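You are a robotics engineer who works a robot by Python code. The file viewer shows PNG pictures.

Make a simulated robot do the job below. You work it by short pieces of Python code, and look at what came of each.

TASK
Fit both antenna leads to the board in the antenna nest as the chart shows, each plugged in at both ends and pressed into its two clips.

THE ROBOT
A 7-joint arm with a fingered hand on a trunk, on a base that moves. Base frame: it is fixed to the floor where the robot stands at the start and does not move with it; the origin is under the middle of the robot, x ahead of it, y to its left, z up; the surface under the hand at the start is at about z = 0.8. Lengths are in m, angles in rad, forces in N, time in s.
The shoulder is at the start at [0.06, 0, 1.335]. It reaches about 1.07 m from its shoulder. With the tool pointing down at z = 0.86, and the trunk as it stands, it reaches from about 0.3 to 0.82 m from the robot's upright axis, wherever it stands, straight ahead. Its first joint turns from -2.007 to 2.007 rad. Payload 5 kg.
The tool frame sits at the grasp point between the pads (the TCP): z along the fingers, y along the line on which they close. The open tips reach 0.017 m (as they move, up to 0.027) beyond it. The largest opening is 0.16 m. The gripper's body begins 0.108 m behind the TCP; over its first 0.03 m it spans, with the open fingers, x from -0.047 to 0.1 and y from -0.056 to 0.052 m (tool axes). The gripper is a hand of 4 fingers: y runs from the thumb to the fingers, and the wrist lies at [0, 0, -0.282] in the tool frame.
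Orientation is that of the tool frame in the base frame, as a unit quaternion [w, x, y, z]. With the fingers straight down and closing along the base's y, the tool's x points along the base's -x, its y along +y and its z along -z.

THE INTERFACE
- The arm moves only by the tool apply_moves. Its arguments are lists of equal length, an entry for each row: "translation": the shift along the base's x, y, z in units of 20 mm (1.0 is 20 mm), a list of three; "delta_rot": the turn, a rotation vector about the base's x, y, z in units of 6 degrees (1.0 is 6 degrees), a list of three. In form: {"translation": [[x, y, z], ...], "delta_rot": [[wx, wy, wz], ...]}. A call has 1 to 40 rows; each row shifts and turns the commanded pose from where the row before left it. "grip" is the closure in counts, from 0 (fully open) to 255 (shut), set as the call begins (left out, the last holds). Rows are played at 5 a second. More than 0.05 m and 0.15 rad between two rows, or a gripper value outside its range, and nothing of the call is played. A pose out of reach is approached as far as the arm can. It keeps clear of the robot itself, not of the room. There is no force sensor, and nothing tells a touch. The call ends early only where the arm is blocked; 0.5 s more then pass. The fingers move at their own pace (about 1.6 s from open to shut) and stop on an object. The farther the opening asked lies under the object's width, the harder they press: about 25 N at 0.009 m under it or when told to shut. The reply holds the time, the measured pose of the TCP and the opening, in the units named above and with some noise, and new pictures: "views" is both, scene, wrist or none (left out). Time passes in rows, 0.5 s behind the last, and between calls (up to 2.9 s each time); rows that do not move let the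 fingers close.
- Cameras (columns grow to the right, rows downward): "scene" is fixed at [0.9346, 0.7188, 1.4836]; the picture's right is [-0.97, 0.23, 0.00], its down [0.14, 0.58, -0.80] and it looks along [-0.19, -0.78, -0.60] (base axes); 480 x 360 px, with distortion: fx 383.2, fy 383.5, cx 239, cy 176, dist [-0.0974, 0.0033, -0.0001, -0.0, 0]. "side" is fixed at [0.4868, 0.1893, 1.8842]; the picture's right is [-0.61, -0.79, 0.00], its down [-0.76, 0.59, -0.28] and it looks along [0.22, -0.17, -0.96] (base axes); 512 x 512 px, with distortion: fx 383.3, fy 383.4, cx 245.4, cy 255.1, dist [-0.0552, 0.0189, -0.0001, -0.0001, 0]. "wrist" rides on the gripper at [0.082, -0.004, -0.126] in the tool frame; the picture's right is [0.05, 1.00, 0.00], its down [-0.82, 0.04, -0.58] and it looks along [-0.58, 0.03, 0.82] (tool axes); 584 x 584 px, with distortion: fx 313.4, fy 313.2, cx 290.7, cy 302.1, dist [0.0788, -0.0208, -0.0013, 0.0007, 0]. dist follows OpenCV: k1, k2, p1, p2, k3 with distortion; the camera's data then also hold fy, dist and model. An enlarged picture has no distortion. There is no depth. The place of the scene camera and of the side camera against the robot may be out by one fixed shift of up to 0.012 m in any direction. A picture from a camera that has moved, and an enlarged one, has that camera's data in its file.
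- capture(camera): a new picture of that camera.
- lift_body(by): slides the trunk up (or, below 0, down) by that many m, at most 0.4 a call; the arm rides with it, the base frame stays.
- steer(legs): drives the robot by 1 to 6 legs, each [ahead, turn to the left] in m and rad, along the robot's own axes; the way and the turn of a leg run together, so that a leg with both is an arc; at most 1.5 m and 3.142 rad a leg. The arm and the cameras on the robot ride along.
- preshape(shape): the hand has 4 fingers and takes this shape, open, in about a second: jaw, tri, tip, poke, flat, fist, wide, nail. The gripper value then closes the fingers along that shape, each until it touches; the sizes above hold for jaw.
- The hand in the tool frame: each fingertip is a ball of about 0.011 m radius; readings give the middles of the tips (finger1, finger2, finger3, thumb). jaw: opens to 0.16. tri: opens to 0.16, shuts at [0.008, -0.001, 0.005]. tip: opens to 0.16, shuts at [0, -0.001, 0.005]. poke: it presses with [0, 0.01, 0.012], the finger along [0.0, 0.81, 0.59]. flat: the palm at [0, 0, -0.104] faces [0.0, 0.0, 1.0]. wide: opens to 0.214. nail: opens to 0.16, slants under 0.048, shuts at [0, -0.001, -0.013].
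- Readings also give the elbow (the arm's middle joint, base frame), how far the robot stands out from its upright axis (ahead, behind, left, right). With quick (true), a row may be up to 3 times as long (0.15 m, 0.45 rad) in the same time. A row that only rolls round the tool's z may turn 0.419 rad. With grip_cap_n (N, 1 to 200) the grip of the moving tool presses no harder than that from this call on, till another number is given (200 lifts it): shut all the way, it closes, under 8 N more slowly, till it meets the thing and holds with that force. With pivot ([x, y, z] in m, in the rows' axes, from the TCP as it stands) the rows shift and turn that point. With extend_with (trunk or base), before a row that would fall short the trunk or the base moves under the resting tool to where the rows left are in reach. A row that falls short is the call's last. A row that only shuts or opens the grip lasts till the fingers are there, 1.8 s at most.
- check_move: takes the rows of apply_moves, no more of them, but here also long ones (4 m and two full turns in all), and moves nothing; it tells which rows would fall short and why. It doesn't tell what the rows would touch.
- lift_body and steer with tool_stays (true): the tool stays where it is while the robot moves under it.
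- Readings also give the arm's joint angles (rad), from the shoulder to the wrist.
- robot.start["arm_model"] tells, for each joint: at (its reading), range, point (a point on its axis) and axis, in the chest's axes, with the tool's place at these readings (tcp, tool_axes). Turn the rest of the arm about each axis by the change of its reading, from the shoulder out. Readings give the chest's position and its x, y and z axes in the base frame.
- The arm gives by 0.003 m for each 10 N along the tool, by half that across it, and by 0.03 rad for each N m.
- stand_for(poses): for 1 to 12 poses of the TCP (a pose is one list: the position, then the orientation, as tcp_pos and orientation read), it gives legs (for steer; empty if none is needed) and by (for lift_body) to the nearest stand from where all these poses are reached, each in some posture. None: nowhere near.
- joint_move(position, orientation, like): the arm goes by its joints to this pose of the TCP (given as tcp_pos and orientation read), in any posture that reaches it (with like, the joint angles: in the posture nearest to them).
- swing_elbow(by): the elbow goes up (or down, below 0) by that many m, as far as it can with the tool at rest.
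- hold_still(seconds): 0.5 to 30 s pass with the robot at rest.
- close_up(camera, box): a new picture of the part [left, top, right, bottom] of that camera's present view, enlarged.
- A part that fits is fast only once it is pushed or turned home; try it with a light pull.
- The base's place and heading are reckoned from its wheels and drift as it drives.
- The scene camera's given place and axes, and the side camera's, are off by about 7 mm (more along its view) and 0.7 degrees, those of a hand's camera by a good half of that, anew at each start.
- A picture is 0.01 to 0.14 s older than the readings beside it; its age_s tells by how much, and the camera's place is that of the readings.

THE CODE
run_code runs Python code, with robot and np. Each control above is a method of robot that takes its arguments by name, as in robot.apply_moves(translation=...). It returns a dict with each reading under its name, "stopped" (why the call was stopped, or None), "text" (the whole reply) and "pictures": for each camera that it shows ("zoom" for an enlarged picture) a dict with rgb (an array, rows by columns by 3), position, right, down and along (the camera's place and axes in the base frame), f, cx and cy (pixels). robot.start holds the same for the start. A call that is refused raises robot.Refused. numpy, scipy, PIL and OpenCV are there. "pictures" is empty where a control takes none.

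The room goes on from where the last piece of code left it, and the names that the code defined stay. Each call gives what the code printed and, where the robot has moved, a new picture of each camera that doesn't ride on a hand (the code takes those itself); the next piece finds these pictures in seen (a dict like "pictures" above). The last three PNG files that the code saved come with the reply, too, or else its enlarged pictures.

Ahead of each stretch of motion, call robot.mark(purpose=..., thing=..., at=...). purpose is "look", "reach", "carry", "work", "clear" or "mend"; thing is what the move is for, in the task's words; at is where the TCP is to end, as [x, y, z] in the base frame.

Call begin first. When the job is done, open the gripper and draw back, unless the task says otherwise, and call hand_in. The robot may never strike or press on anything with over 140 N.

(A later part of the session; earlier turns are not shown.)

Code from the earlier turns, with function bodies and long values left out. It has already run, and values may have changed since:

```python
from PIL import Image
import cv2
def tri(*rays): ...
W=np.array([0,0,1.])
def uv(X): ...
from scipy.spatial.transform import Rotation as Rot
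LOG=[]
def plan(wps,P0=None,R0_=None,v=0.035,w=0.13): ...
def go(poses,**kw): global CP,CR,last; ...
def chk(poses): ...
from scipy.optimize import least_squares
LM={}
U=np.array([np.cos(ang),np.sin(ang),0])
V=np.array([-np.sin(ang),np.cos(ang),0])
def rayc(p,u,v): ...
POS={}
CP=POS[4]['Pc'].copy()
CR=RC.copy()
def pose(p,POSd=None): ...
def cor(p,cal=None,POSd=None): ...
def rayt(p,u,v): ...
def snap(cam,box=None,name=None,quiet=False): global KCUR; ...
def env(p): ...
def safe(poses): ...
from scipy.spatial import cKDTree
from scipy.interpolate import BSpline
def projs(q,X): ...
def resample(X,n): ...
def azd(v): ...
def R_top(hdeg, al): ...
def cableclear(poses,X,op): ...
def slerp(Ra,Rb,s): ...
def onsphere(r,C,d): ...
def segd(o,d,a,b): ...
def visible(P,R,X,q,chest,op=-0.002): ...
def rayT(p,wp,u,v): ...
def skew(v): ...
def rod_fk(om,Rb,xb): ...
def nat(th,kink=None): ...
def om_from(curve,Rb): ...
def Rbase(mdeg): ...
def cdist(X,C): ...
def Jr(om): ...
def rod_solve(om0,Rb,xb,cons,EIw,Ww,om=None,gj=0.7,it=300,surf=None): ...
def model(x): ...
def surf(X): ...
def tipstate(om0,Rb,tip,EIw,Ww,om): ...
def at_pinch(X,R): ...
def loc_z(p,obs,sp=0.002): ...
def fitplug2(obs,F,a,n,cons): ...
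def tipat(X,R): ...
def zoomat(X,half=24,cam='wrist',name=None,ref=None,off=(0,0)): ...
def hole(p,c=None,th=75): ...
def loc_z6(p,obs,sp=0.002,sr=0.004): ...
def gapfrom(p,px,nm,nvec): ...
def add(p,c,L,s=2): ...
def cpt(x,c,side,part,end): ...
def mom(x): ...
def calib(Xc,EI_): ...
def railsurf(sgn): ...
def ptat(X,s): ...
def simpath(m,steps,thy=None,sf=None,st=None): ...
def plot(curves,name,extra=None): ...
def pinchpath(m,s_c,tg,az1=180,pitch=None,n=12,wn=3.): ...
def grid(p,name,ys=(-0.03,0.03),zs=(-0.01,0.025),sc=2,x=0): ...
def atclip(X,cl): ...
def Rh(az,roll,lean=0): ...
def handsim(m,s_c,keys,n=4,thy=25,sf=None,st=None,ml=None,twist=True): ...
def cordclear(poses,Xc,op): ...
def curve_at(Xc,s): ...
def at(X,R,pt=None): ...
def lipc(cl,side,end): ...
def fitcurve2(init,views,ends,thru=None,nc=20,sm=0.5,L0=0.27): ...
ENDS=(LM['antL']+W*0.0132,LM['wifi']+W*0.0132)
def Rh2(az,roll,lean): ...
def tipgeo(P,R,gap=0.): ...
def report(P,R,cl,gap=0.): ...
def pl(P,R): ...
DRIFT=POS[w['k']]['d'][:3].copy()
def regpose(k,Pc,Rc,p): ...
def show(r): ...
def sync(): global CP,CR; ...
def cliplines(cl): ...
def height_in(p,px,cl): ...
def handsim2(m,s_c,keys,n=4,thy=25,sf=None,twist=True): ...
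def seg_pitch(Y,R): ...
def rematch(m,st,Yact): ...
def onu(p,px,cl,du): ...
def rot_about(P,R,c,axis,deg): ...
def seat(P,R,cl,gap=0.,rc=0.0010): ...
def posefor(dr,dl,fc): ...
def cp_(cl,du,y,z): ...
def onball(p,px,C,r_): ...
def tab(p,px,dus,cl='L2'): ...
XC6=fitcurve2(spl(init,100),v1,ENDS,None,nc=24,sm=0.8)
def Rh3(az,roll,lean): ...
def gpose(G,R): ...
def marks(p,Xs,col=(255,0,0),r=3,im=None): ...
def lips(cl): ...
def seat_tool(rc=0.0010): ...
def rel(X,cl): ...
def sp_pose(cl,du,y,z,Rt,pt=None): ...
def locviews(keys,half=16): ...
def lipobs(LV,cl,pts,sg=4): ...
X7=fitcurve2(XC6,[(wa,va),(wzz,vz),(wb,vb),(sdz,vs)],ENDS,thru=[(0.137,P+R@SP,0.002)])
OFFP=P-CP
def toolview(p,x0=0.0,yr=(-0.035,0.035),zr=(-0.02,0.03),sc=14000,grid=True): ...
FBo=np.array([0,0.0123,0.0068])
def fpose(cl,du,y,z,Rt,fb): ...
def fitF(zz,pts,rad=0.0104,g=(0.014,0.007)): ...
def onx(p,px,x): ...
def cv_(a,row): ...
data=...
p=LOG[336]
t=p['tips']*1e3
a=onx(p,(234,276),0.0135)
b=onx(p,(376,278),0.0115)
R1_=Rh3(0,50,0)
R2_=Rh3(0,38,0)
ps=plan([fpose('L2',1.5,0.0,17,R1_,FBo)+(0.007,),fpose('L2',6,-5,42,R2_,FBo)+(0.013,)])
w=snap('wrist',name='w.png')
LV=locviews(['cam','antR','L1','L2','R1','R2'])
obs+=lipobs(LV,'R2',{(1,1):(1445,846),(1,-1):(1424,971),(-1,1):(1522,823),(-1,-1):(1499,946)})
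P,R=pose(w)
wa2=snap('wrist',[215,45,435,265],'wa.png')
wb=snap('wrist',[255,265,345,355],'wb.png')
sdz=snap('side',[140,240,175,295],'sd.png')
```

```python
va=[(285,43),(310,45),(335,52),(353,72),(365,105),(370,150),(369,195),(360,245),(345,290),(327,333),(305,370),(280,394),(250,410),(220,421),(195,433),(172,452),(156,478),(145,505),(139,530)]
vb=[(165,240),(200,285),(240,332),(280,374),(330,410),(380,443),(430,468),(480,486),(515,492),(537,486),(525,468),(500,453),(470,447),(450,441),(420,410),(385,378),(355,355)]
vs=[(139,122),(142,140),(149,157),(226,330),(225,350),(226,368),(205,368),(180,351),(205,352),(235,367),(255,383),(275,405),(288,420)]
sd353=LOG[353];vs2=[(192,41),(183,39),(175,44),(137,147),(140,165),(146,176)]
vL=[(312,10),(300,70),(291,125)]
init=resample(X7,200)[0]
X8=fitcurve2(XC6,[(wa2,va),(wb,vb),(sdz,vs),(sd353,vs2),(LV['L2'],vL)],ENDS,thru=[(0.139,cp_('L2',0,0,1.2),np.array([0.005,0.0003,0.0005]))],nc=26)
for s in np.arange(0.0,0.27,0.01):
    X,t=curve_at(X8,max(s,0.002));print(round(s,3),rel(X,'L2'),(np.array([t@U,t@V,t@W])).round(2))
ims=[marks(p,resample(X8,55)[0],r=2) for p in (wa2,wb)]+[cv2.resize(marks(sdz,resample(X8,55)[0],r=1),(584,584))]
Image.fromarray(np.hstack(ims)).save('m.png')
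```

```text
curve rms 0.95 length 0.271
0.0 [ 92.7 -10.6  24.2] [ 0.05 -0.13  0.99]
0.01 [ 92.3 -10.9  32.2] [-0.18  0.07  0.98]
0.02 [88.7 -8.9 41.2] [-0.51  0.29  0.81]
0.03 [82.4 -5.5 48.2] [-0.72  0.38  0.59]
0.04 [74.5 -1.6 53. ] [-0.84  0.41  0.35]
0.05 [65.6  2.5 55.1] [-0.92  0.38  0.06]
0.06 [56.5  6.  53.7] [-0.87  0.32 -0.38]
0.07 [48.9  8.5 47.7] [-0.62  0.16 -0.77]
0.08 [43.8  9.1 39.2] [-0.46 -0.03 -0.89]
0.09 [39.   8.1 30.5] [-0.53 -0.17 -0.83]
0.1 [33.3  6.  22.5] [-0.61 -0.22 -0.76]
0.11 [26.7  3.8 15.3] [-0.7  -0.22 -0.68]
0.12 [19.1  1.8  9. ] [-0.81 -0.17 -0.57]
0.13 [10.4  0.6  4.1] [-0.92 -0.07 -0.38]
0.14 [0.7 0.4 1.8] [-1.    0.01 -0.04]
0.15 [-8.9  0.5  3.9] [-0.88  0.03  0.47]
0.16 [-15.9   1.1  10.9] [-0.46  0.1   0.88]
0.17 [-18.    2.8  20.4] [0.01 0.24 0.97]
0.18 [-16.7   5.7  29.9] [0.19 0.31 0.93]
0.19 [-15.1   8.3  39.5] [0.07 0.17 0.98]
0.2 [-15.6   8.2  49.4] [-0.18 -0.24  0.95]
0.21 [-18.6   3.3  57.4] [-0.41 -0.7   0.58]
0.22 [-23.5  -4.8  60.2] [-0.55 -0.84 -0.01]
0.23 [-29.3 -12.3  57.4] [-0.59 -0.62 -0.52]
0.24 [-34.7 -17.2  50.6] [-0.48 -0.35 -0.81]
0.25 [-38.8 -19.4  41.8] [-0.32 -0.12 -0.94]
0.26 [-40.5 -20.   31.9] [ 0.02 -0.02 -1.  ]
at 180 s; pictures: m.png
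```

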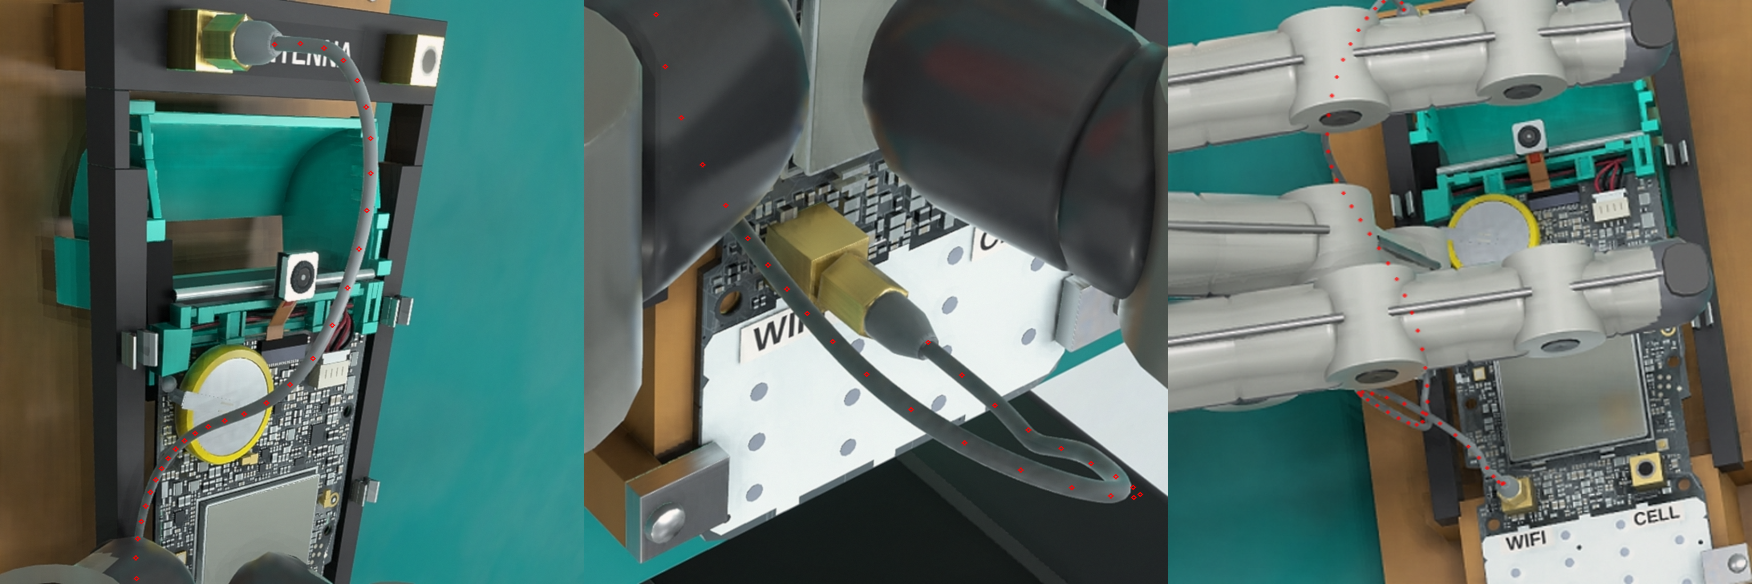

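```python
P,R=pose(w);OFFP=P-CP;OFFR=R@CR.T
T249=np.array([0,-0.0145,0.004]);TW=np.array([0,-0.0925,0.0045])
T0_=rel(P+R@T249,'L2');print(T0_)
T1_=np.array([23,13.5,47.]);RT=Rh3(0,20,0);n=8;ps=[]
for i in range(1,n+1):
    s=i/n;sz=1-(1-s)**2
    Tq=T0_+(T1_-T0_)*np.array([s*s,s,sz]);ps.append(sp_pose('L2',*Tq,slerp(R,RT,s),T249+(TW-T249)*s))
safe(ps)
for Tq in [(42,3.2,21),(45.3,3.2,6)]: chk(ps+plan([sp_pose('L2',*Tq,RT,TW)],*ps[-1]))
print([uv(p[0]).round(3).tolist() for p in ps])
```

```text
[ 6.  17.7 27.3]
rows 8 net turn 18.3
every row is in reach
fingertips at the last pose, as now bent (base frame): [[0.805, 0.031, 0.958], [0.824, 0.132, 0.9], [0.752, 0.058, 0.957], [0.836, 0.155, 0.893]]
every row is in reach
fingertips at the last pose, as now bent (base frame): [[0.808, 0.029, 0.943], [0.827, 0.131, 0.885], [0.755, 0.057, 0.942], [0.839, 0.154, 0.878]]
[[0.045, 0.035, 0.895], [0.046, 0.026, 0.904], [0.047, 0.016, 0.911], [0.049, 0.006, 0.917], [0.051, -0.004, 0.922], [0.054, -0.015, 0.926], [0.058, -0.025, 0.928], [0.062, -0.036, 0.928]]
at 180 s; pictures: scene, side
```

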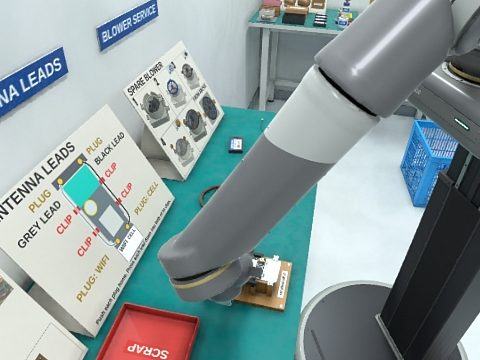

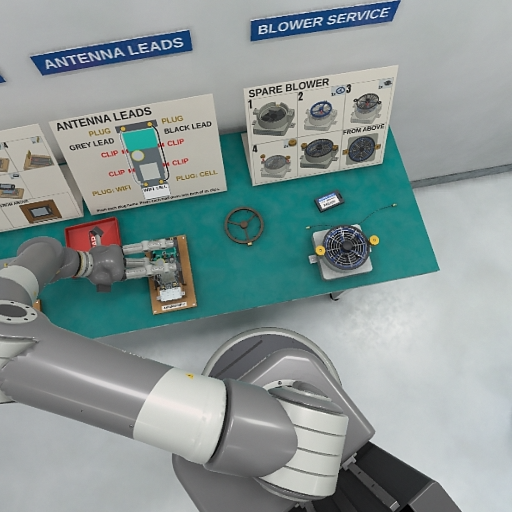

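```python
robot.mark(purpose='reach',thing='grey lead, far left clip',at=list(ps[-1][0]-DRIFT))
r=go(ps,grip=0)
dprev=POS[w['k']]['d'].copy()
w=snap('wrist',name='w.png')
POS[w['k']]['d']=np.r_[CP+OFFP-POS[w['k']]['P'],dprev[3:]]
LV=locviews(['cam','antR','L1','L2','R1','R2'])
wa3=snap('wrist',[40,100,290,350],'wa.png')
```

```text
t 182.3 stopped None uv [ 0.0595 -0.0367  0.9274] err mm [-2.   0.7 -0.8] deg [-0.3  -0.06  0.16]
 open 0.1597 tips [[0.0301, 0.124, -0.0152], [0.0003, 0.0908, 0.0061], [-0.0296, 0.1233, -0.0138], [0.0004, -0.0924, 0.0052]] q [-0.419, 0.922, -0.353, 1.913, -0.161, 0.639, 2.032] elbow [-0.12  0.04  1.54]
pose 71 reading-chain [-2.   0.7 -0.8] cam-chain [-3.5  1.   0.1] [-0.3  -0.06  0.16]
w.png wrist id 357 f 313.4 c 290.7 302.1
wa.png wrist id 364 f 749.7 c 581.4 469.3
at 182 s; pictures: scene, side, w.png, m.png, wa.png
```

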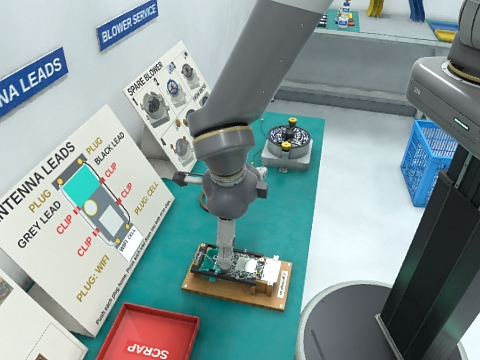

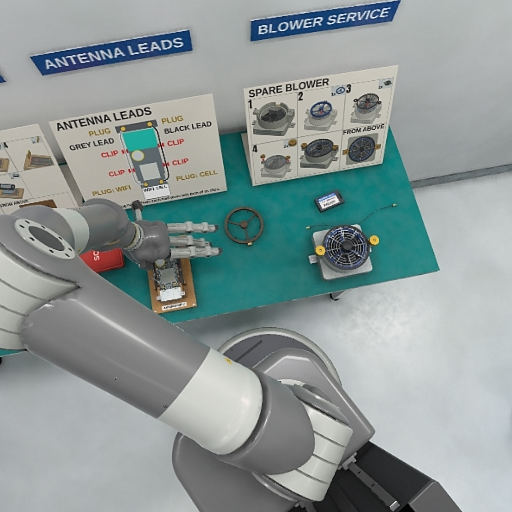

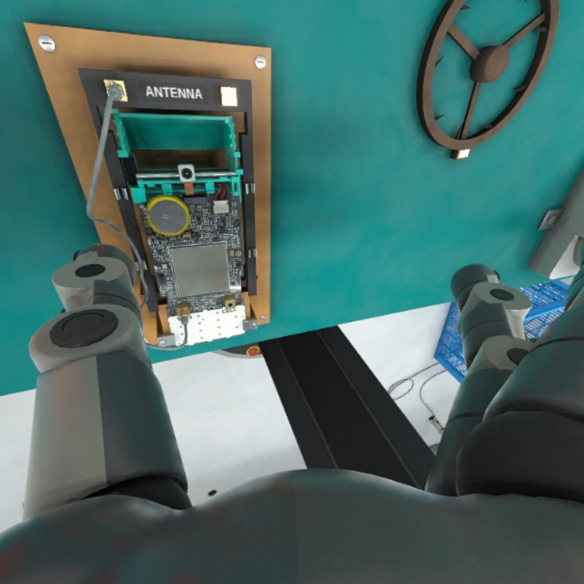

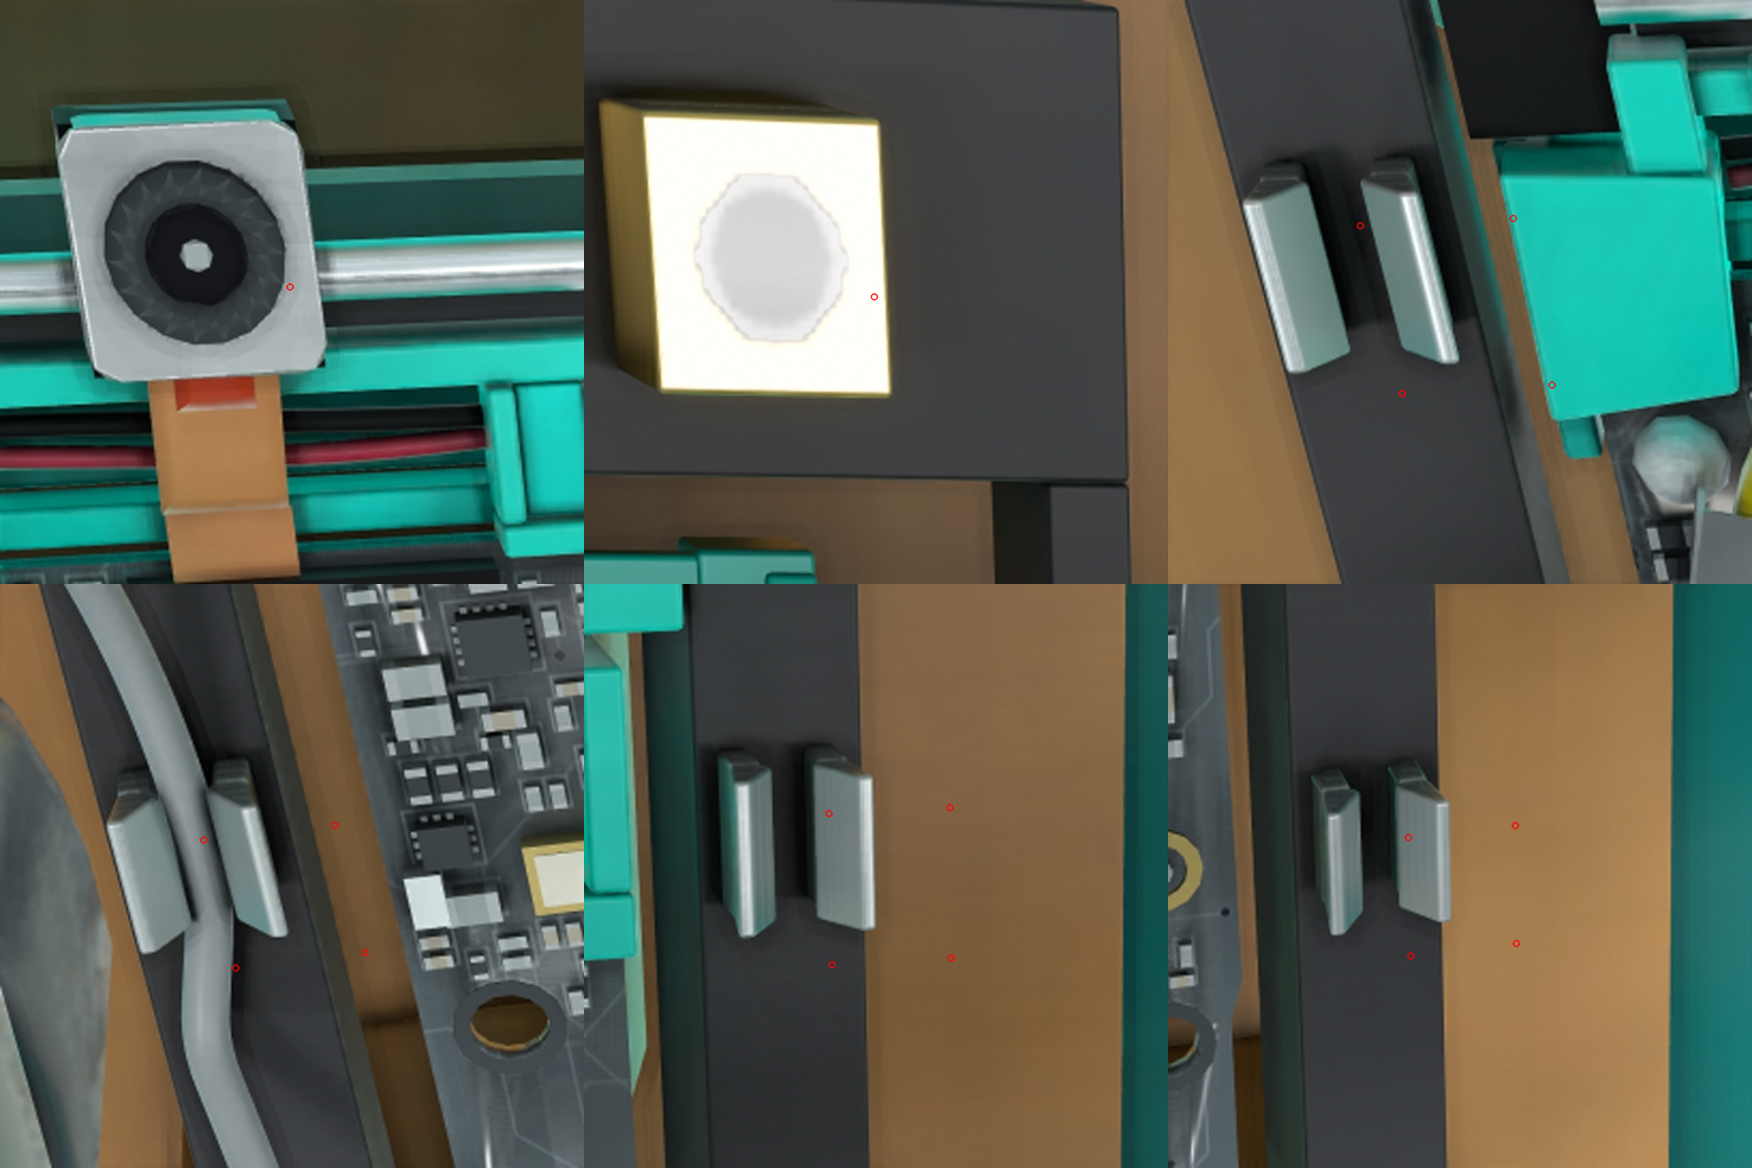

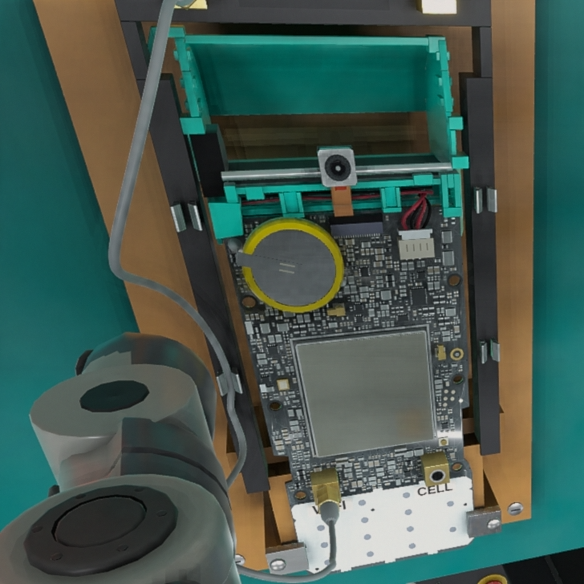

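```python
obs=[(LM['cam'],(196,255),LV['cam'],4),(LM['antR'],(771-584,257),LV['antR'],4)]
obs+=lipobs(LV,'L1',{(1,1):(1251,205),(1,-1):(1294,368),(-1,1):(1408,197),(-1,-1):(1452,358)})
obs+=lipobs(LV,'L2',{(1,1):(114,827),(1,-1):(146,949),(-1,1):(250,812),(-1,-1):(281,932)})
obs+=lipobs(LV,'R1',{(1,1):(744,785),(1,-1):(747,933),(-1,1):(867,777),(-1,-1):(868,925)})
obs+=lipobs(LV,'R2',{(1,1):(1335,816),(1,-1):(1338,931),(-1,1):(1443,803),(-1,-1):(1445,917)})
loc_z6(w,obs,sp=0.003,sr=0.005)
P,R=pose(w);print('off',((P-CP)*1e3).round(2),np.degrees(Rot.from_matrix(R@CR.T).as_rotvec()).round(2));print('T',rel(P+R@TW,'L2'))
wt=snap('wrist',[60,205,160,305],'wt.png');sc_=snap('scene',[200,232,272,286],'sc.png');wa3=snap('wrist',[10,70,230,290],'wa.png')
```

```text
loc [ 0.05 -0.68  0.39 -6.31  2.49  0.83] [-1.1  0.7 -0.2 -0.7  0.4 -0.9  0.9  0.7 -0.2 -0.8 -0.7  0.9  0.3 -1.1  0.8  0.5 -0.5 -1.1 -0.4  0.8  0.1 -0.4  0.5  0.7 -0.2  0.1  0.3  0.9  0.
 -0.7  0.2  0.3 -0.1 -0.5 -0.   0.6]
off [-1.06 -0.35  0.25] [-0.48  0.14  0.1 ]
T [22.4 10.5 47.3]
wt.png wrist id 365 f 1863.7 c 1337.2 566.1
sc.png scene id 366 f 2502.5 c 259.4 -366.1
wa.png wrist id 367 f 862.7 c 742.2 614.9
at 182 s; pictures: wt.png, sc.png, wa.png
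```

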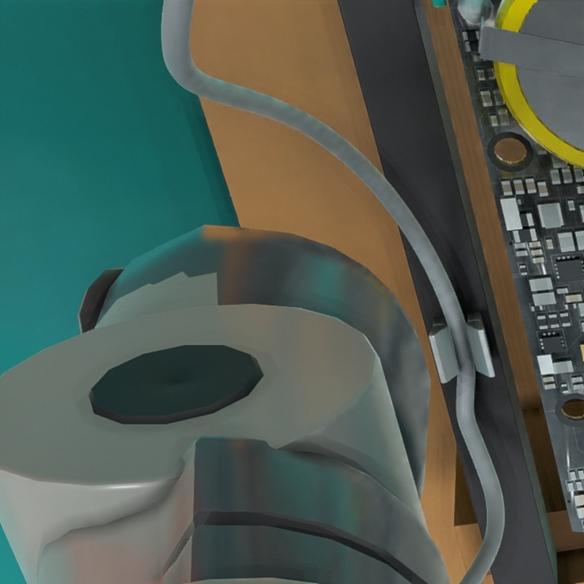

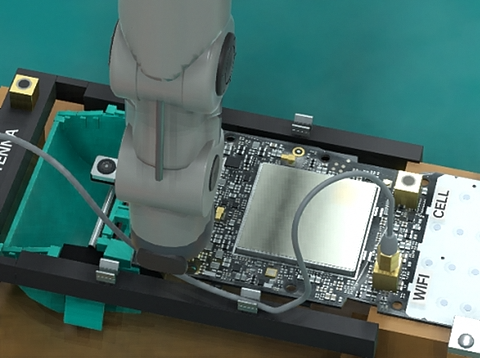

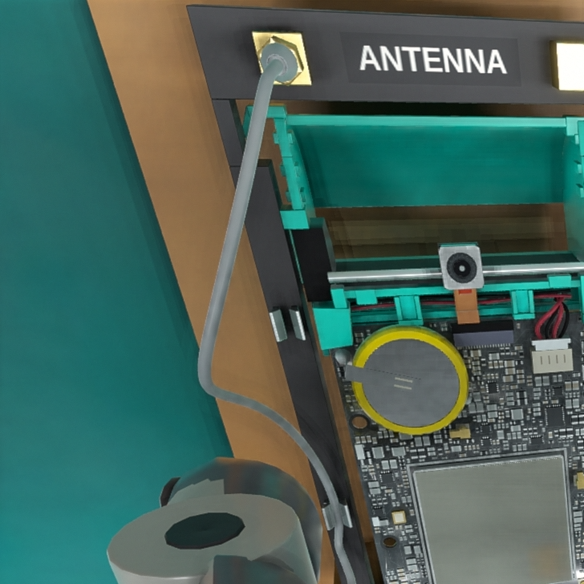

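```python
v3=[(270,75),(260,110),(248,165),(236,220),(224,275),(212,325),(205,360),(207,386)]
vt=[(177,20),(180,60),(200,83),(245,98),(295,118),(340,149),(380,186),(415,232),(440,276),(458,325),(467,370),(466,410),(475,450),(490,485),(495,520),(484,555)]
vsc=[(10,137),(40,153),(70,178),(100,212),(122,236),(200,283),(228,294),(275,310),(298,300),(307,280),(298,250),(296,220),(310,194),(340,177),(370,175),(388,195),(391,225)]
X9=fitcurve2(X8,[(wa2,va),(wb,vb),(wa3,v3),(wt,vt),(sc_,vsc),(LOG[350],vL)],ENDS,nc=30)
for s in np.arange(0.06,0.165,0.005):
    X,t=curve_at(X9,max(s,0.002));print(round(s,3),rel(X,'L2'),(np.array([t@U,t@V,t@W])).round(2))
rs=[rayt(wt,*a) for a in [(205,226),(250,228),(300,236),(350,260),(390,292),(420,335),(430,380),(428,430),(160,245),(125,268)]]
for rad in (0.0122,None):
    s=least_squares(lambda c:[np.linalg.norm(np.cross(np.array([0,c[0],c[1]])-o,d))-(rad or c[2]) for o,d in rs],[-0.092,0.005,0.012]);print((s.x*1e3).round(1),(s.fun*1e3).round(1))
ims=[marks(p,resample(X9,55)[0],r=2) for p in (wa3,wt)]+[cv2.resize(marks(sc_,resample(X9,55)[0],r=1),(779,584))]
Image.fromarray(np.hstack(ims)).save('m.png')
```

```text
curve rms 0.9 length 0.271
0.06 [56.3  6.5 53.8] [-0.86  0.36 -0.36]
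0.065 [52.2  7.9 51.3] [-0.74  0.21 -0.64]
0.07 [48.9  8.5 47.6] [-0.59  0.05 -0.81]
0.075 [46.3  8.4 43.3] [-0.47 -0.08 -0.88]
0.08 [44.   7.8 38.9] [-0.44 -0.13 -0.89]
0.085 [41.7  7.1 34.5] [-0.47 -0.15 -0.87]
0.09 [39.3  6.4 30.2] [-0.51 -0.15 -0.84]
0.095 [36.6  5.6 26. ] [-0.57 -0.15 -0.81]
0.1 [33.6  4.8 22.1] [-0.62 -0.16 -0.77]
0.105 [30.3  4.  18.3] [-0.67 -0.17 -0.72]
0.11 [26.8  3.1 14.8] [-0.72 -0.17 -0.67]
0.115 [23.1  2.3 11.6] [-0.77 -0.16 -0.62]
0.12 [19.1  1.5  8.7] [-0.82 -0.15 -0.56]
0.125 [14.9  0.8  6. ] [-0.86 -0.13 -0.49]
0.13 [10.4  0.3  3.8] [-0.92 -0.08 -0.39]
0.135 [5.7 0.  2.2] [-0.97 -0.02 -0.26]
0.14 [0.8 0.1 1.3] [-1.    0.06 -0.07]
0.145 [-4.2  0.6  1.5] [-0.98  0.09  0.16]
0.15 [-9.   0.9  2.9] [-0.9   0.    0.43]
0.155 [-13.1   0.6   5.7] [-0.73 -0.08  0.68]
0.16 [-16.2   0.3   9.6] [-0.49  0.01  0.87]
[-92.7   5.9  12. ] [ 0.5 -0.1 -0.2 -0.4 -0.2  0.1  0.3  0.9  0.4  0.6]
[-92.4   3.7  13.1] [ 0.4 -0.  -0.  -0.1 -0.1  0.1 -0.1  0.1 -0.  -0.2]
at 182 s; pictures: m.png
```

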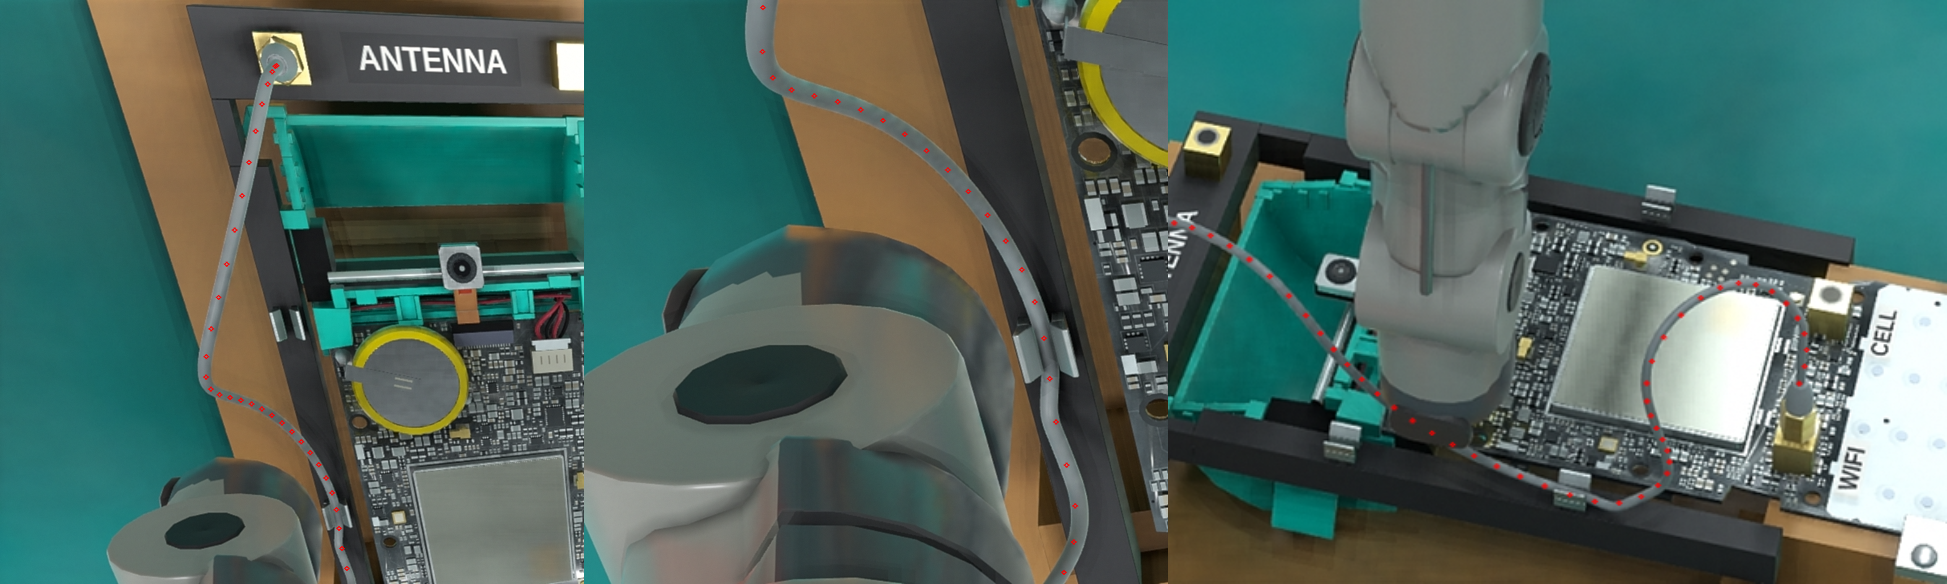

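```python
TW=np.array([0,-0.0925,0.004])
z71=LV['L1'];z70=LOG[349]
for a,b in (((1500-1168,175),(1612-1168,183)),((1552-1168,418),(1596-1168,462))):
    X,e=tri(rayc(z71,*a),rayc(z70,*b));print('green block corner',rel(X,'L1'),np.round(e,5))
P,R=pose(w);OFFP=P-CP;OFFR=R@CR.T
pts=[(27,10.2,45.0),(30.8,10,43),(34.2,9,39.8),(37,8,36),(39,7,32.6),(40.6,6,29),(41.8,4.8,25.3),(42.6,3.8,22)]
ps=[sp_pose('L2',*a,RT,TW) for a in pts]
robot.mark(purpose='work',thing='grey lead, far left clip',at=list(ps[-1][0]-DRIFT))
r=go(ps)
dprev=POS[w['k']]['d'].copy()
w=snap('wrist',name='w.png')
POS[w['k']]['d']=np.r_[CP+OFFP-POS[w['k']]['P'],dprev[3:]]
wt=snap('wrist',[60,205,160,305],'wt.png');sc_=snap('scene',[200,240,256,282],'sc.png')
LV=locviews(['cam','antR','L1','L2','R1','R2'])
```

```text
green block corner [ 3.  -5.4  2.9] [0. 0.]
green block corner [-5.7 -5.2  2.7] [0. 0.]
t 184.1 stopped None uv [ 0.0796 -0.0433  0.902 ] err mm [-1.9  1.2  0. ] deg [0.12 0.26 0.02]
 open 0.1597 tips [[0.0301, 0.124, -0.0152], [0.0003, 0.0908, 0.0061], [-0.0296, 0.1233, -0.0138], [0.0004, -0.0924, 0.0052]] q [-0.36, 0.99, -0.332, 1.847, -0.157, 0.62, 2.012] elbow [-0.1   0.03  1.51]
pose 72 reading-chain [-1.9  1.2  0. ] cam-chain [-3.   1.5 -0.6] [0.12 0.26 0.02]
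w.png wrist id 368 f 313.4 c 290.7 302.1
wt.png wrist id 369 f 1863.7 c 1337.2 566.1
sc.png scene id 370 f 3214.5 c 332.9 -537.7
at 184 s; pictures: scene, side, wt.png, sc.png, m.png
```

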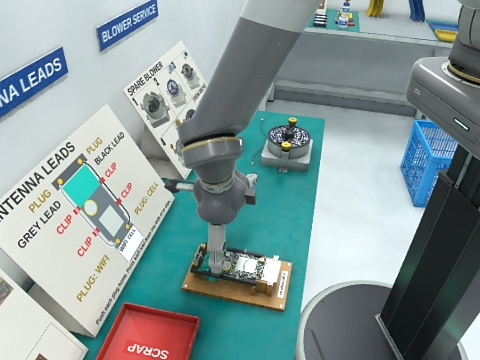

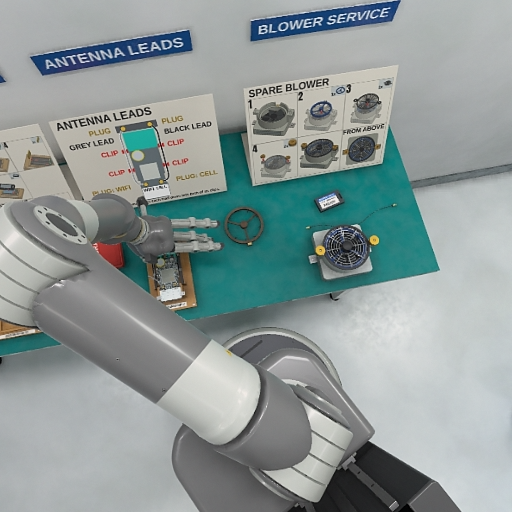

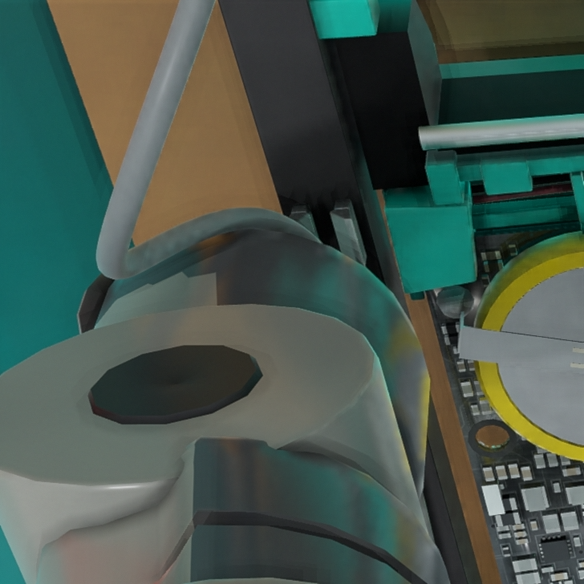

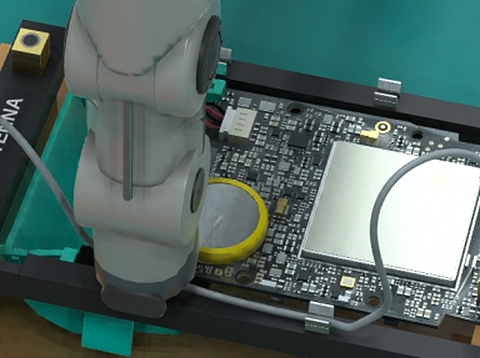

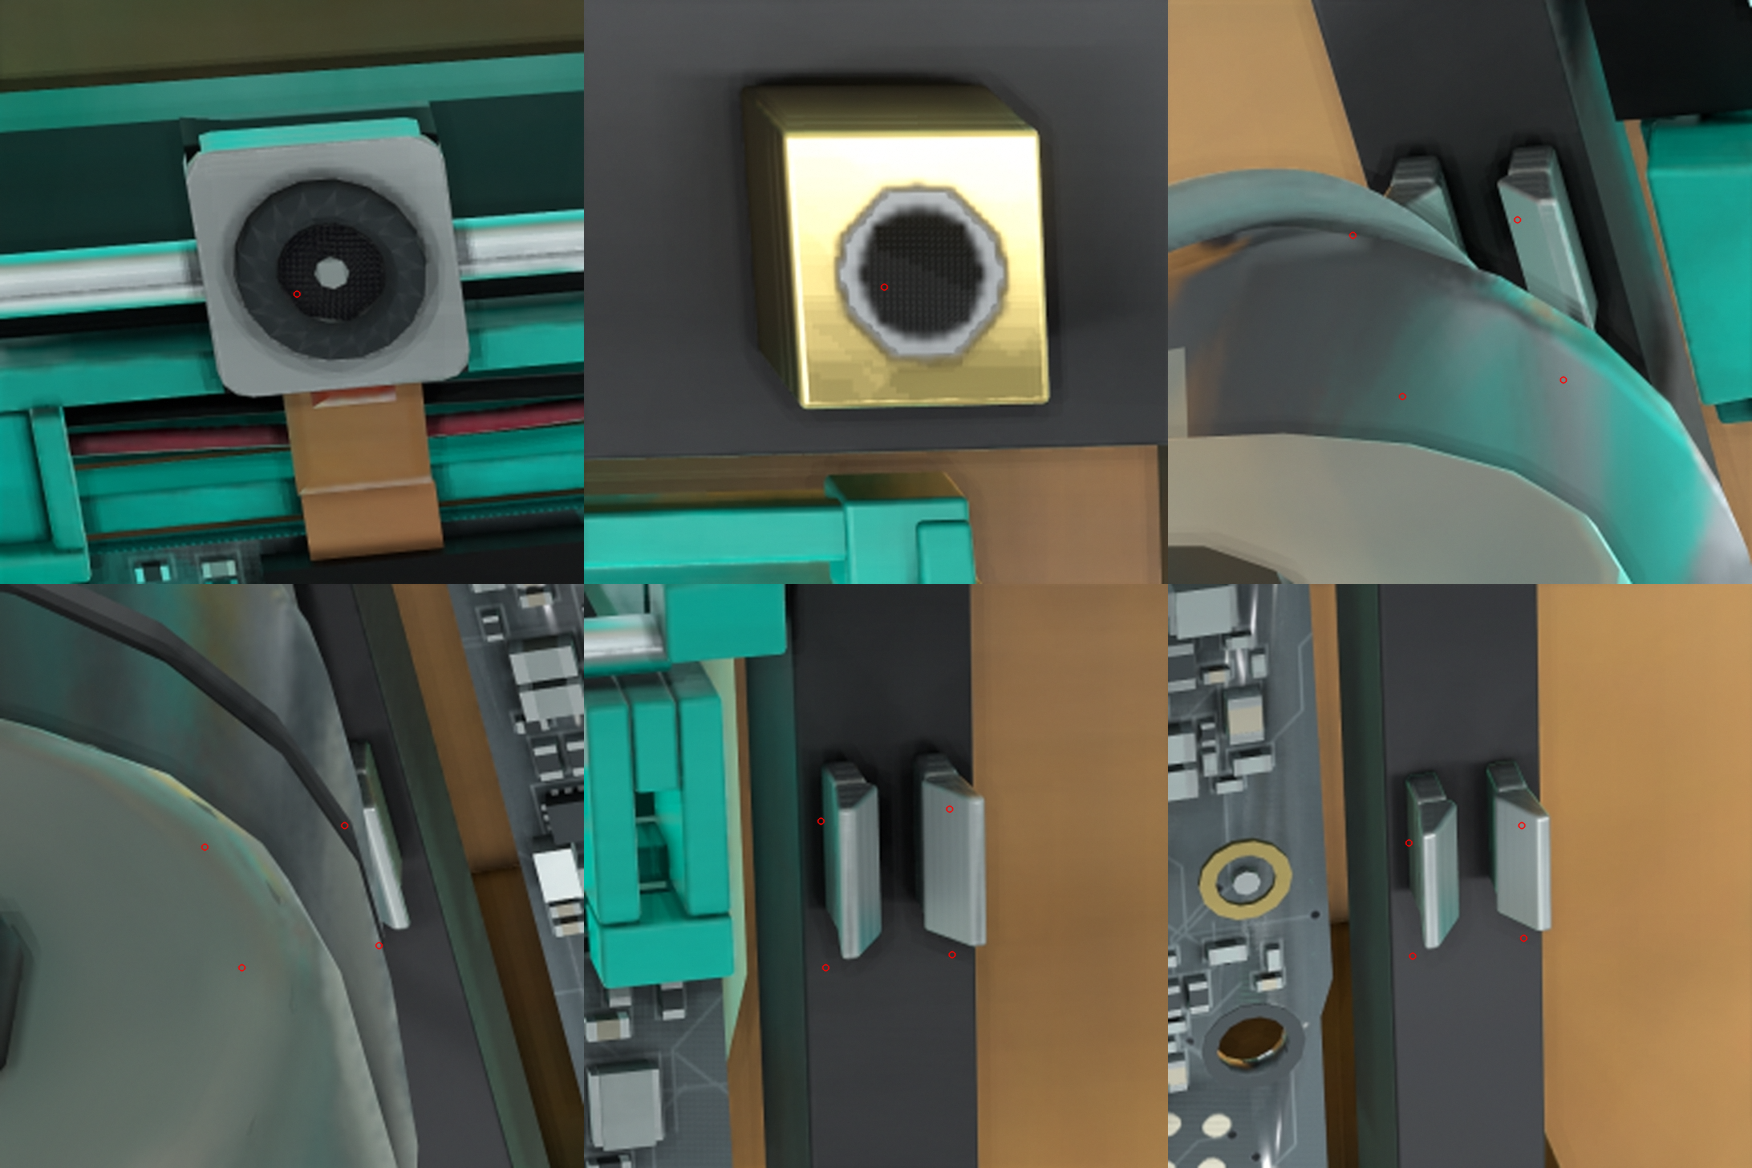

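```python
obs=[(LM['cam'],(331,272),LV['cam'],4),(LM['antR'],(922-584,273),LV['antR'],4)]
obs+=lipobs(LV,'L1',{(-1,1):(1550,207)},3)
obs+=lipobs(LV,'L2',{(-1,-1):(403,924)},3)
obs+=lipobs(LV,'R1',{(1,1):(847,811),(1,-1):(850,953),(-1,1):(977,800),(-1,-1):(979,940)})
obs+=lipobs(LV,'R2',{(1,1):(1429,834),(1,-1):(1432,943),(-1,1):(1543,819),(-1,-1):(1545,926)})
loc_z6(w,obs,sp=0.003,sr=0.005)
P,R=pose(w);print('off',((P-CP)*1e3).round(2),np.degrees(Rot.from_matrix(R@CR.T).as_rotvec()).round(2));print('T',rel(P+R@TW,'L1'))
zl=LV['L1']
for px in [(280,255),(240,225),(190,205),(130,194),(70,197),(15,212)]:
    o,d=rayc(zl,*px);c=P+R@TW;print(px,'ray-ball',round(np.linalg.norm(np.cross(c-o,d))*1e3,1),rel(o+d*((c-o)@d),'L1'));tab(zl,px,[3,5,7,9,11],'L1')
wa3=snap('wrist',[10,40,250,280],'wa.png');sc2=snap('scene',[180,225,260,285],'sc.png');sc3=snap('scene',[210,262,244,287],'sc3.png')
```

```text
loc [ 0.16 -0.    0.41 -3.01  2.61  2.57] [-0.8  1.7 -0.5  0.4 -0.  -2.1  0.2  0.9  0.3 -0.4  0.6  0.8 -0.1 -0.5 -0.1  0.9  0.4 -0.7  0.4  0.3  0.1 -1.2 -0.1  0.2]
off [-0.83  0.55  0.29] [-0.09  0.28  0.13]
T [-3.1  4.8 22.5]
(280, 255) ray-ball 13.1 [ 7.  -1.3 16.8]
(280, 255) [[3.0, 0.3, 7.9], [5.0, -0.5, 12.4], [7.0, -1.3, 16.8], [9.0, -2.2, 21.2], [11.0, -3.0, 25.7]]
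(240, 225) ray-ball 13.6 [ 8.  -0.5 16.6]
(240, 225) [[3.0, 1.7, 5.3], [5.0, 0.8, 9.8], [7.0, -0.0, 14.3], [9.0, -0.9, 18.8], [11.0, -1.8, 23.3]]
(190, 205) ray-ball 13.9 [ 8.7  0.7 16.5]
(190, 205) [[3.0, 3.3, 3.4], [5.0, 2.4, 8.0], [7.0, 1.5, 12.5], [9.0, 0.6, 17.1], [11.0, -0.3, 21.6]]
(130, 194) ray-ball 14.0 [ 9.3  2.2 16.5]
(130, 194) [[3.0, 5.2, 2.1], [5.0, 4.2, 6.7], [7.0, 3.3, 11.3], [9.0, 2.3, 15.9], [11.0, 1.4, 20.5]]
(70, 197) ray-ball 13.8 [ 9.5  3.8 16.8]
(70, 197) [[3.0, 7.0, 1.9], [5.0, 6.0, 6.5], [7.0, 5.0, 11.1], [9.0, 4.0, 15.7], [11.0, 3.0, 20.3]]
(15, 212) ray-ball 13.5 [ 9.3  5.2 17.1]
(15, 212) [[3.0, 8.5, 2.7], [5.0, 7.5, 7.3], [7.0, 6.4, 11.9], [9.0, 5.4, 16.4], [11.0, 4.4, 21.0]]
wa.png wrist id 377 f 796.2 c 682.7 636.9
sc.png scene id 378 f 2253.0 c 352.9 -288.6
sc3.png scene id 379 f 5372.5 c 409.7 -1210.7
at 184 s; pictures: wa.png, sc.png, sc3.png
```

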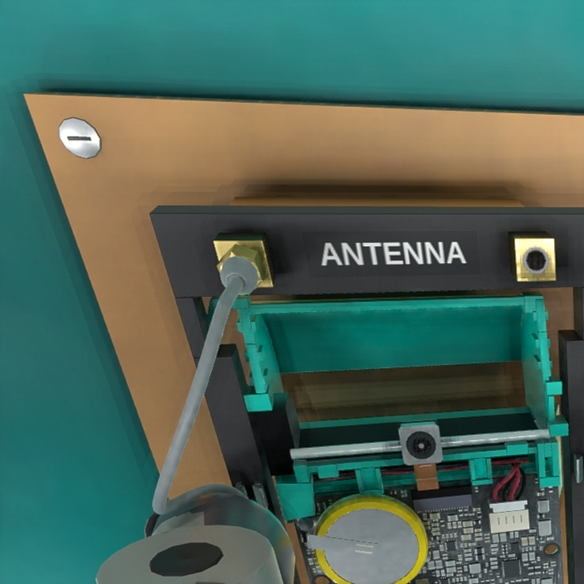

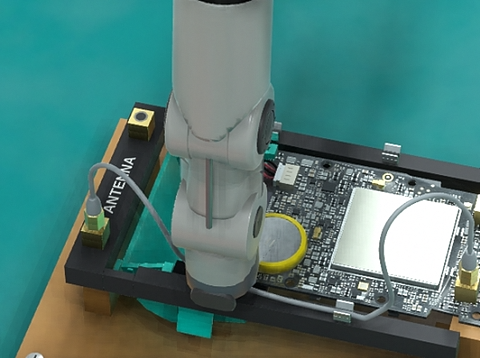

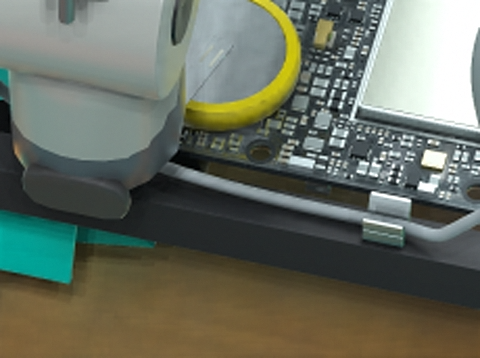

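```python
def fitpart(init,views,anchors,L0,ball=None,nc=16,sm=0.5):
    """init polyline; anchors: (frac,point,sigma); ball: (centre,dist)"""
    kn=np.r_[[0]*3,np.linspace(0,1,nc-2),[1]*3]
    Bm=BSpline.design_matrix(np.linspace(0,1-1e-9,300),kn,3).toarray()
    C0=np.linalg.lstsq(Bm,resample(np.array(init),300)[0],rcond=None)[0]
    qs=[(cor(p),np.array(c,float)) for p,c in views]
    def f(x):
        X=Bm@x.reshape(-1,3);res=[]
        for q,c in qs:
            y=projs(q,X);_,ix=cKDTree(y).query(c);ix=np.clip(ix,1,298);t=y[ix+1]-y[ix-1];t/=np.linalg.norm(t,axis=1)[:,None]
            d=c-y[ix];dist=np.linalg.norm(X[ix]-q['position'],axis=1)
            res+=list((d[:,0]*t[:,1]-d[:,1]*t[:,0])*dist/q['f']/(0.0002 if q['cam']=='wrist' else 0.0005))
        for fr,P_,sg in anchors: res+=list((X[int(round(fr*299))]-P_)/sg)
        if ball is not None: res.append((np.linalg.norm(X-ball[0],axis=1).min()-ball[1])/0.0002)
        Y=X[::10];sl=np.linalg.norm(np.diff(Y,axis=0),axis=1);res+=list((sl-sl.mean())/0.0002);res.append((sl.mean()*29.9-L0)/0.002);res+=list(np.ravel(np.diff(Y,3,axis=0))/0.001/sm*2)
        return np.array(res)
    s=least_squares(f,C0.ravel(),x_scale=0.001,max_nfev=60);X=Bm@s.x.reshape(-1,3)
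    n=sum(len(c) for _,c in qs);print('rms',round(np.sqrt((s.fun[:n]**2).mean()),2),'length',round(resample(X,2)[1],4));return X
init=[ENDS[0],cp_('L1',46,-9,35),cp_('L1',36,-3,46),cp_('L1',22,4,42),cp_('L1',13,5,25),cp_('L1',4,0,10.5),cp_('L1',-8,0,5),cp_('L1',-25,0,2.5),cp_('L2',0,0,1.4)]
vv=[(wa3,[(232,287),(222,315),(208,358),(192,405),(177,450),(163,490)]),(wt,[(190,30),(165,100),(140,165),(116,230),(113,262),(140,261),(175,242)]),(zl,[(15,212),(70,197),(130,194),(190,205),(240,225),(280,255)]),
    (sc2,[(92,185),(93,171),(102,165),(120,175),(140,196),(158,220),(172,244)]),(sc3,[(172,169),(220,182),(270,196),(320,209),(355,218)])]
X10=fitpart(init,vv,[(0,ENDS[0],0.0005),(1,cp_('L2',0,0,1.4),0.0004)],0.1408,ball=(P+R@TW,0.0141))
Y=resample(X10,57)[0]
for i in range(24,57,1): print(round(i*2.5),rel(Y[i],'L1'),round(np.linalg.norm(Y[i]-P-R@TW)*1e3,1))
ims=[marks(p,Y,r=2) for p in (wt,zl)]+[cv2.resize(marks(sc2,Y,r=1),(779,584))]
Image.fromarray(np.hstack(ims)).save('m.png')
```

```text
rms 0.54 length 0.1419
60 [14.4  7.6 34.6] 21.4
62 [13.5  7.5 32.2] 19.4
65 [12.8  7.2 29.8] 17.6
68 [12.2  6.8 27.4] 16.2
70 [11.7  6.2 25. ] 15.1
72 [11.2  5.5 22.6] 14.3
75 [10.7  4.8 20.2] 13.9
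78 [ 9.9  4.  17.9] 13.8
80 [ 9.   3.2 15.7] 14.0
82 [ 7.9  2.5 13.5] 14.4
85 [ 6.6  1.7 11.5] 14.9
88 [5.  1.  9.7] 15.6
90 [3.2 0.4 8. ] 16.4
92 [ 1.3 -0.2  6.5] 17.3
95 [-0.8 -0.7  5.1] 18.4
98 [-3.  -1.2  4. ] 19.5
100 [-5.3 -1.6  3. ] 20.6
102 [-7.7 -1.9  2.1] 21.9
105 [-10.1  -2.2   1.4] 23.3
108 [-12.5  -2.4   0.9] 24.7
110 [-15.   -2.5   0.4] 26.1
112 [-17.5  -2.6   0.1] 27.7
115 [-20.1  -2.6  -0.2] 29.3
118 [-22.6  -2.5  -0.3] 30.9
120 [-25.1  -2.4  -0.4] 32.6
122 [-27.6  -2.2  -0.4] 34.3
125 [-30.2  -2.   -0.4] 36.1
128 [-32.7  -1.8  -0.2] 37.9
130 [-35.2  -1.5  -0. ] 39.7
132 [-37.7  -1.1   0.2] 41.6
135 [-40.2  -0.8   0.5] 43.5
138 [-42.7  -0.4   0.9] 45.4
140 [-45.1  -0.1   1.4] 47.3
at 184 s; pictures: m.png
```

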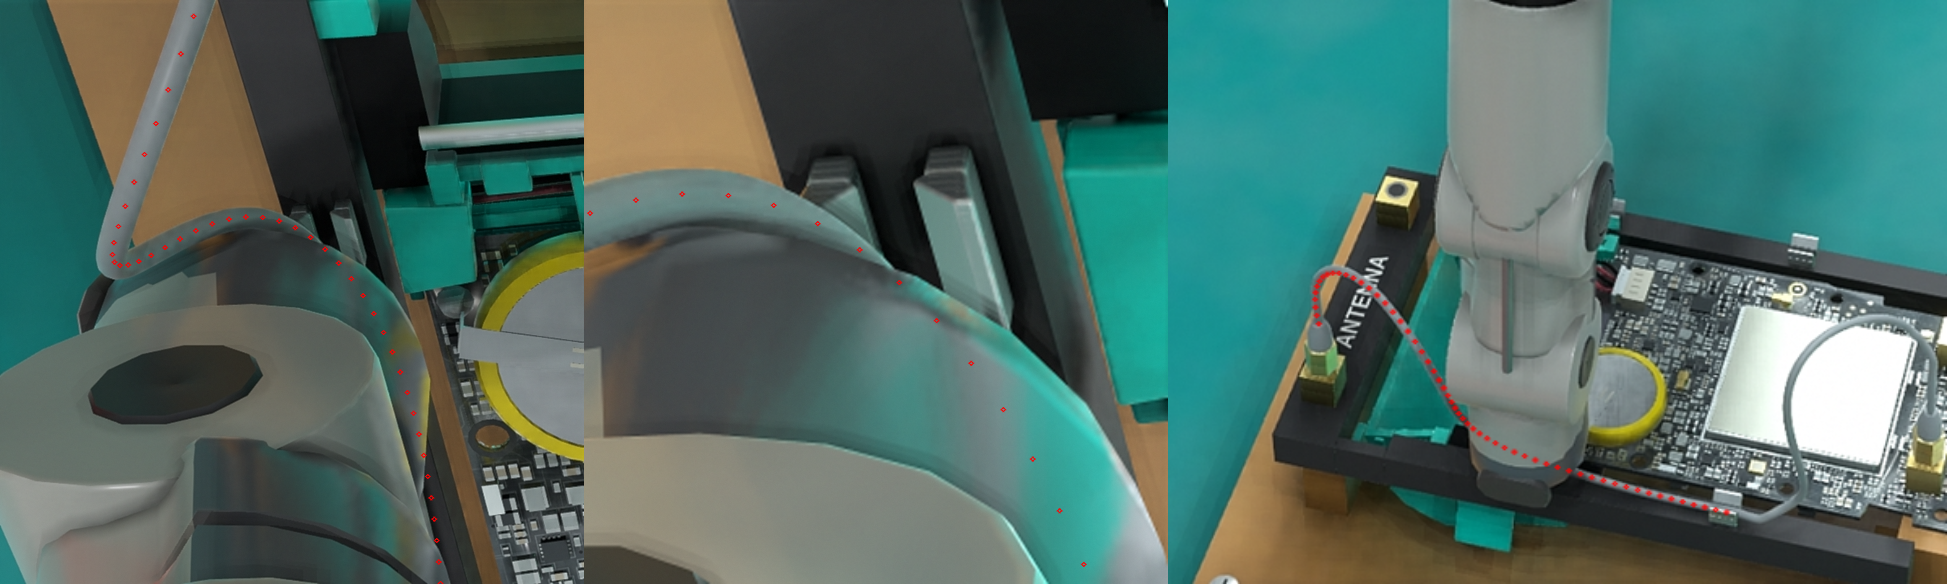

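```python
P,R=pose(w);OFFP=P-CP;OFFR=R@CR.T
pts=[(-1.5,4.8,20.3),(0,4.6,18.3),(0.8,3.9,16),(1.3,3.1,13.5),(1.5,2.4,10.5),(1.5,1.7,7)]
ps=[sp_pose('L1',*a,RT,TW) for a in pts]
robot.mark(purpose='work',thing='grey lead, far left clip',at=list(ps[-1][0]-DRIFT))
r=go(ps)
dprev=POS[w['k']]['d'].copy()
w=snap('wrist',name='w.png')
POS[w['k']]['d']=np.r_[w['P']+DRIFT+(P-LOG[368]['P']-DRIFT)-POS[w['k']]['P'],dprev[3:]+0.5*Rot.from_matrix(w['R']@CR.T).as_rotvec()]
wt=snap('wrist',[60,205,160,305],'wt.png');sc3=snap('scene',[200,258,244,291],'sc3.png')
LV=locviews(['cam','antR','L1','L2','R1','R2'])
```

```text
t 185.8 stopped None uv [ 0.0852 -0.0417  0.8894] err mm [1.2 4.7 2.4] deg [ 1.11 -0.66  0.34]
 open 0.1597 tips [[0.0301, 0.124, -0.0152], [0.0003, 0.0908, 0.0061], [-0.0296, 0.1233, -0.0138], [-0.0002, -0.0973, 0.0018]] q [-0.342, 1.014, -0.321, 1.833, -0.14, 0.581, 2.014] elbow [-0.1   0.03  1.5 ]
pose 73 reading-chain [1.2 4.7 2.4] cam-chain [-0.4  4.4  1.2] [ 1.11 -0.66  0.34]
w.png wrist id 380 f 313.4 c 290.7 302.1
wt.png wrist id 381 f 1863.7 c 1337.2 566.1
sc3.png scene id 382 f 4064.9 c 422.4 -873.4
at 186 s; pictures: scene, side, wt.png, sc3.png, m.png
```

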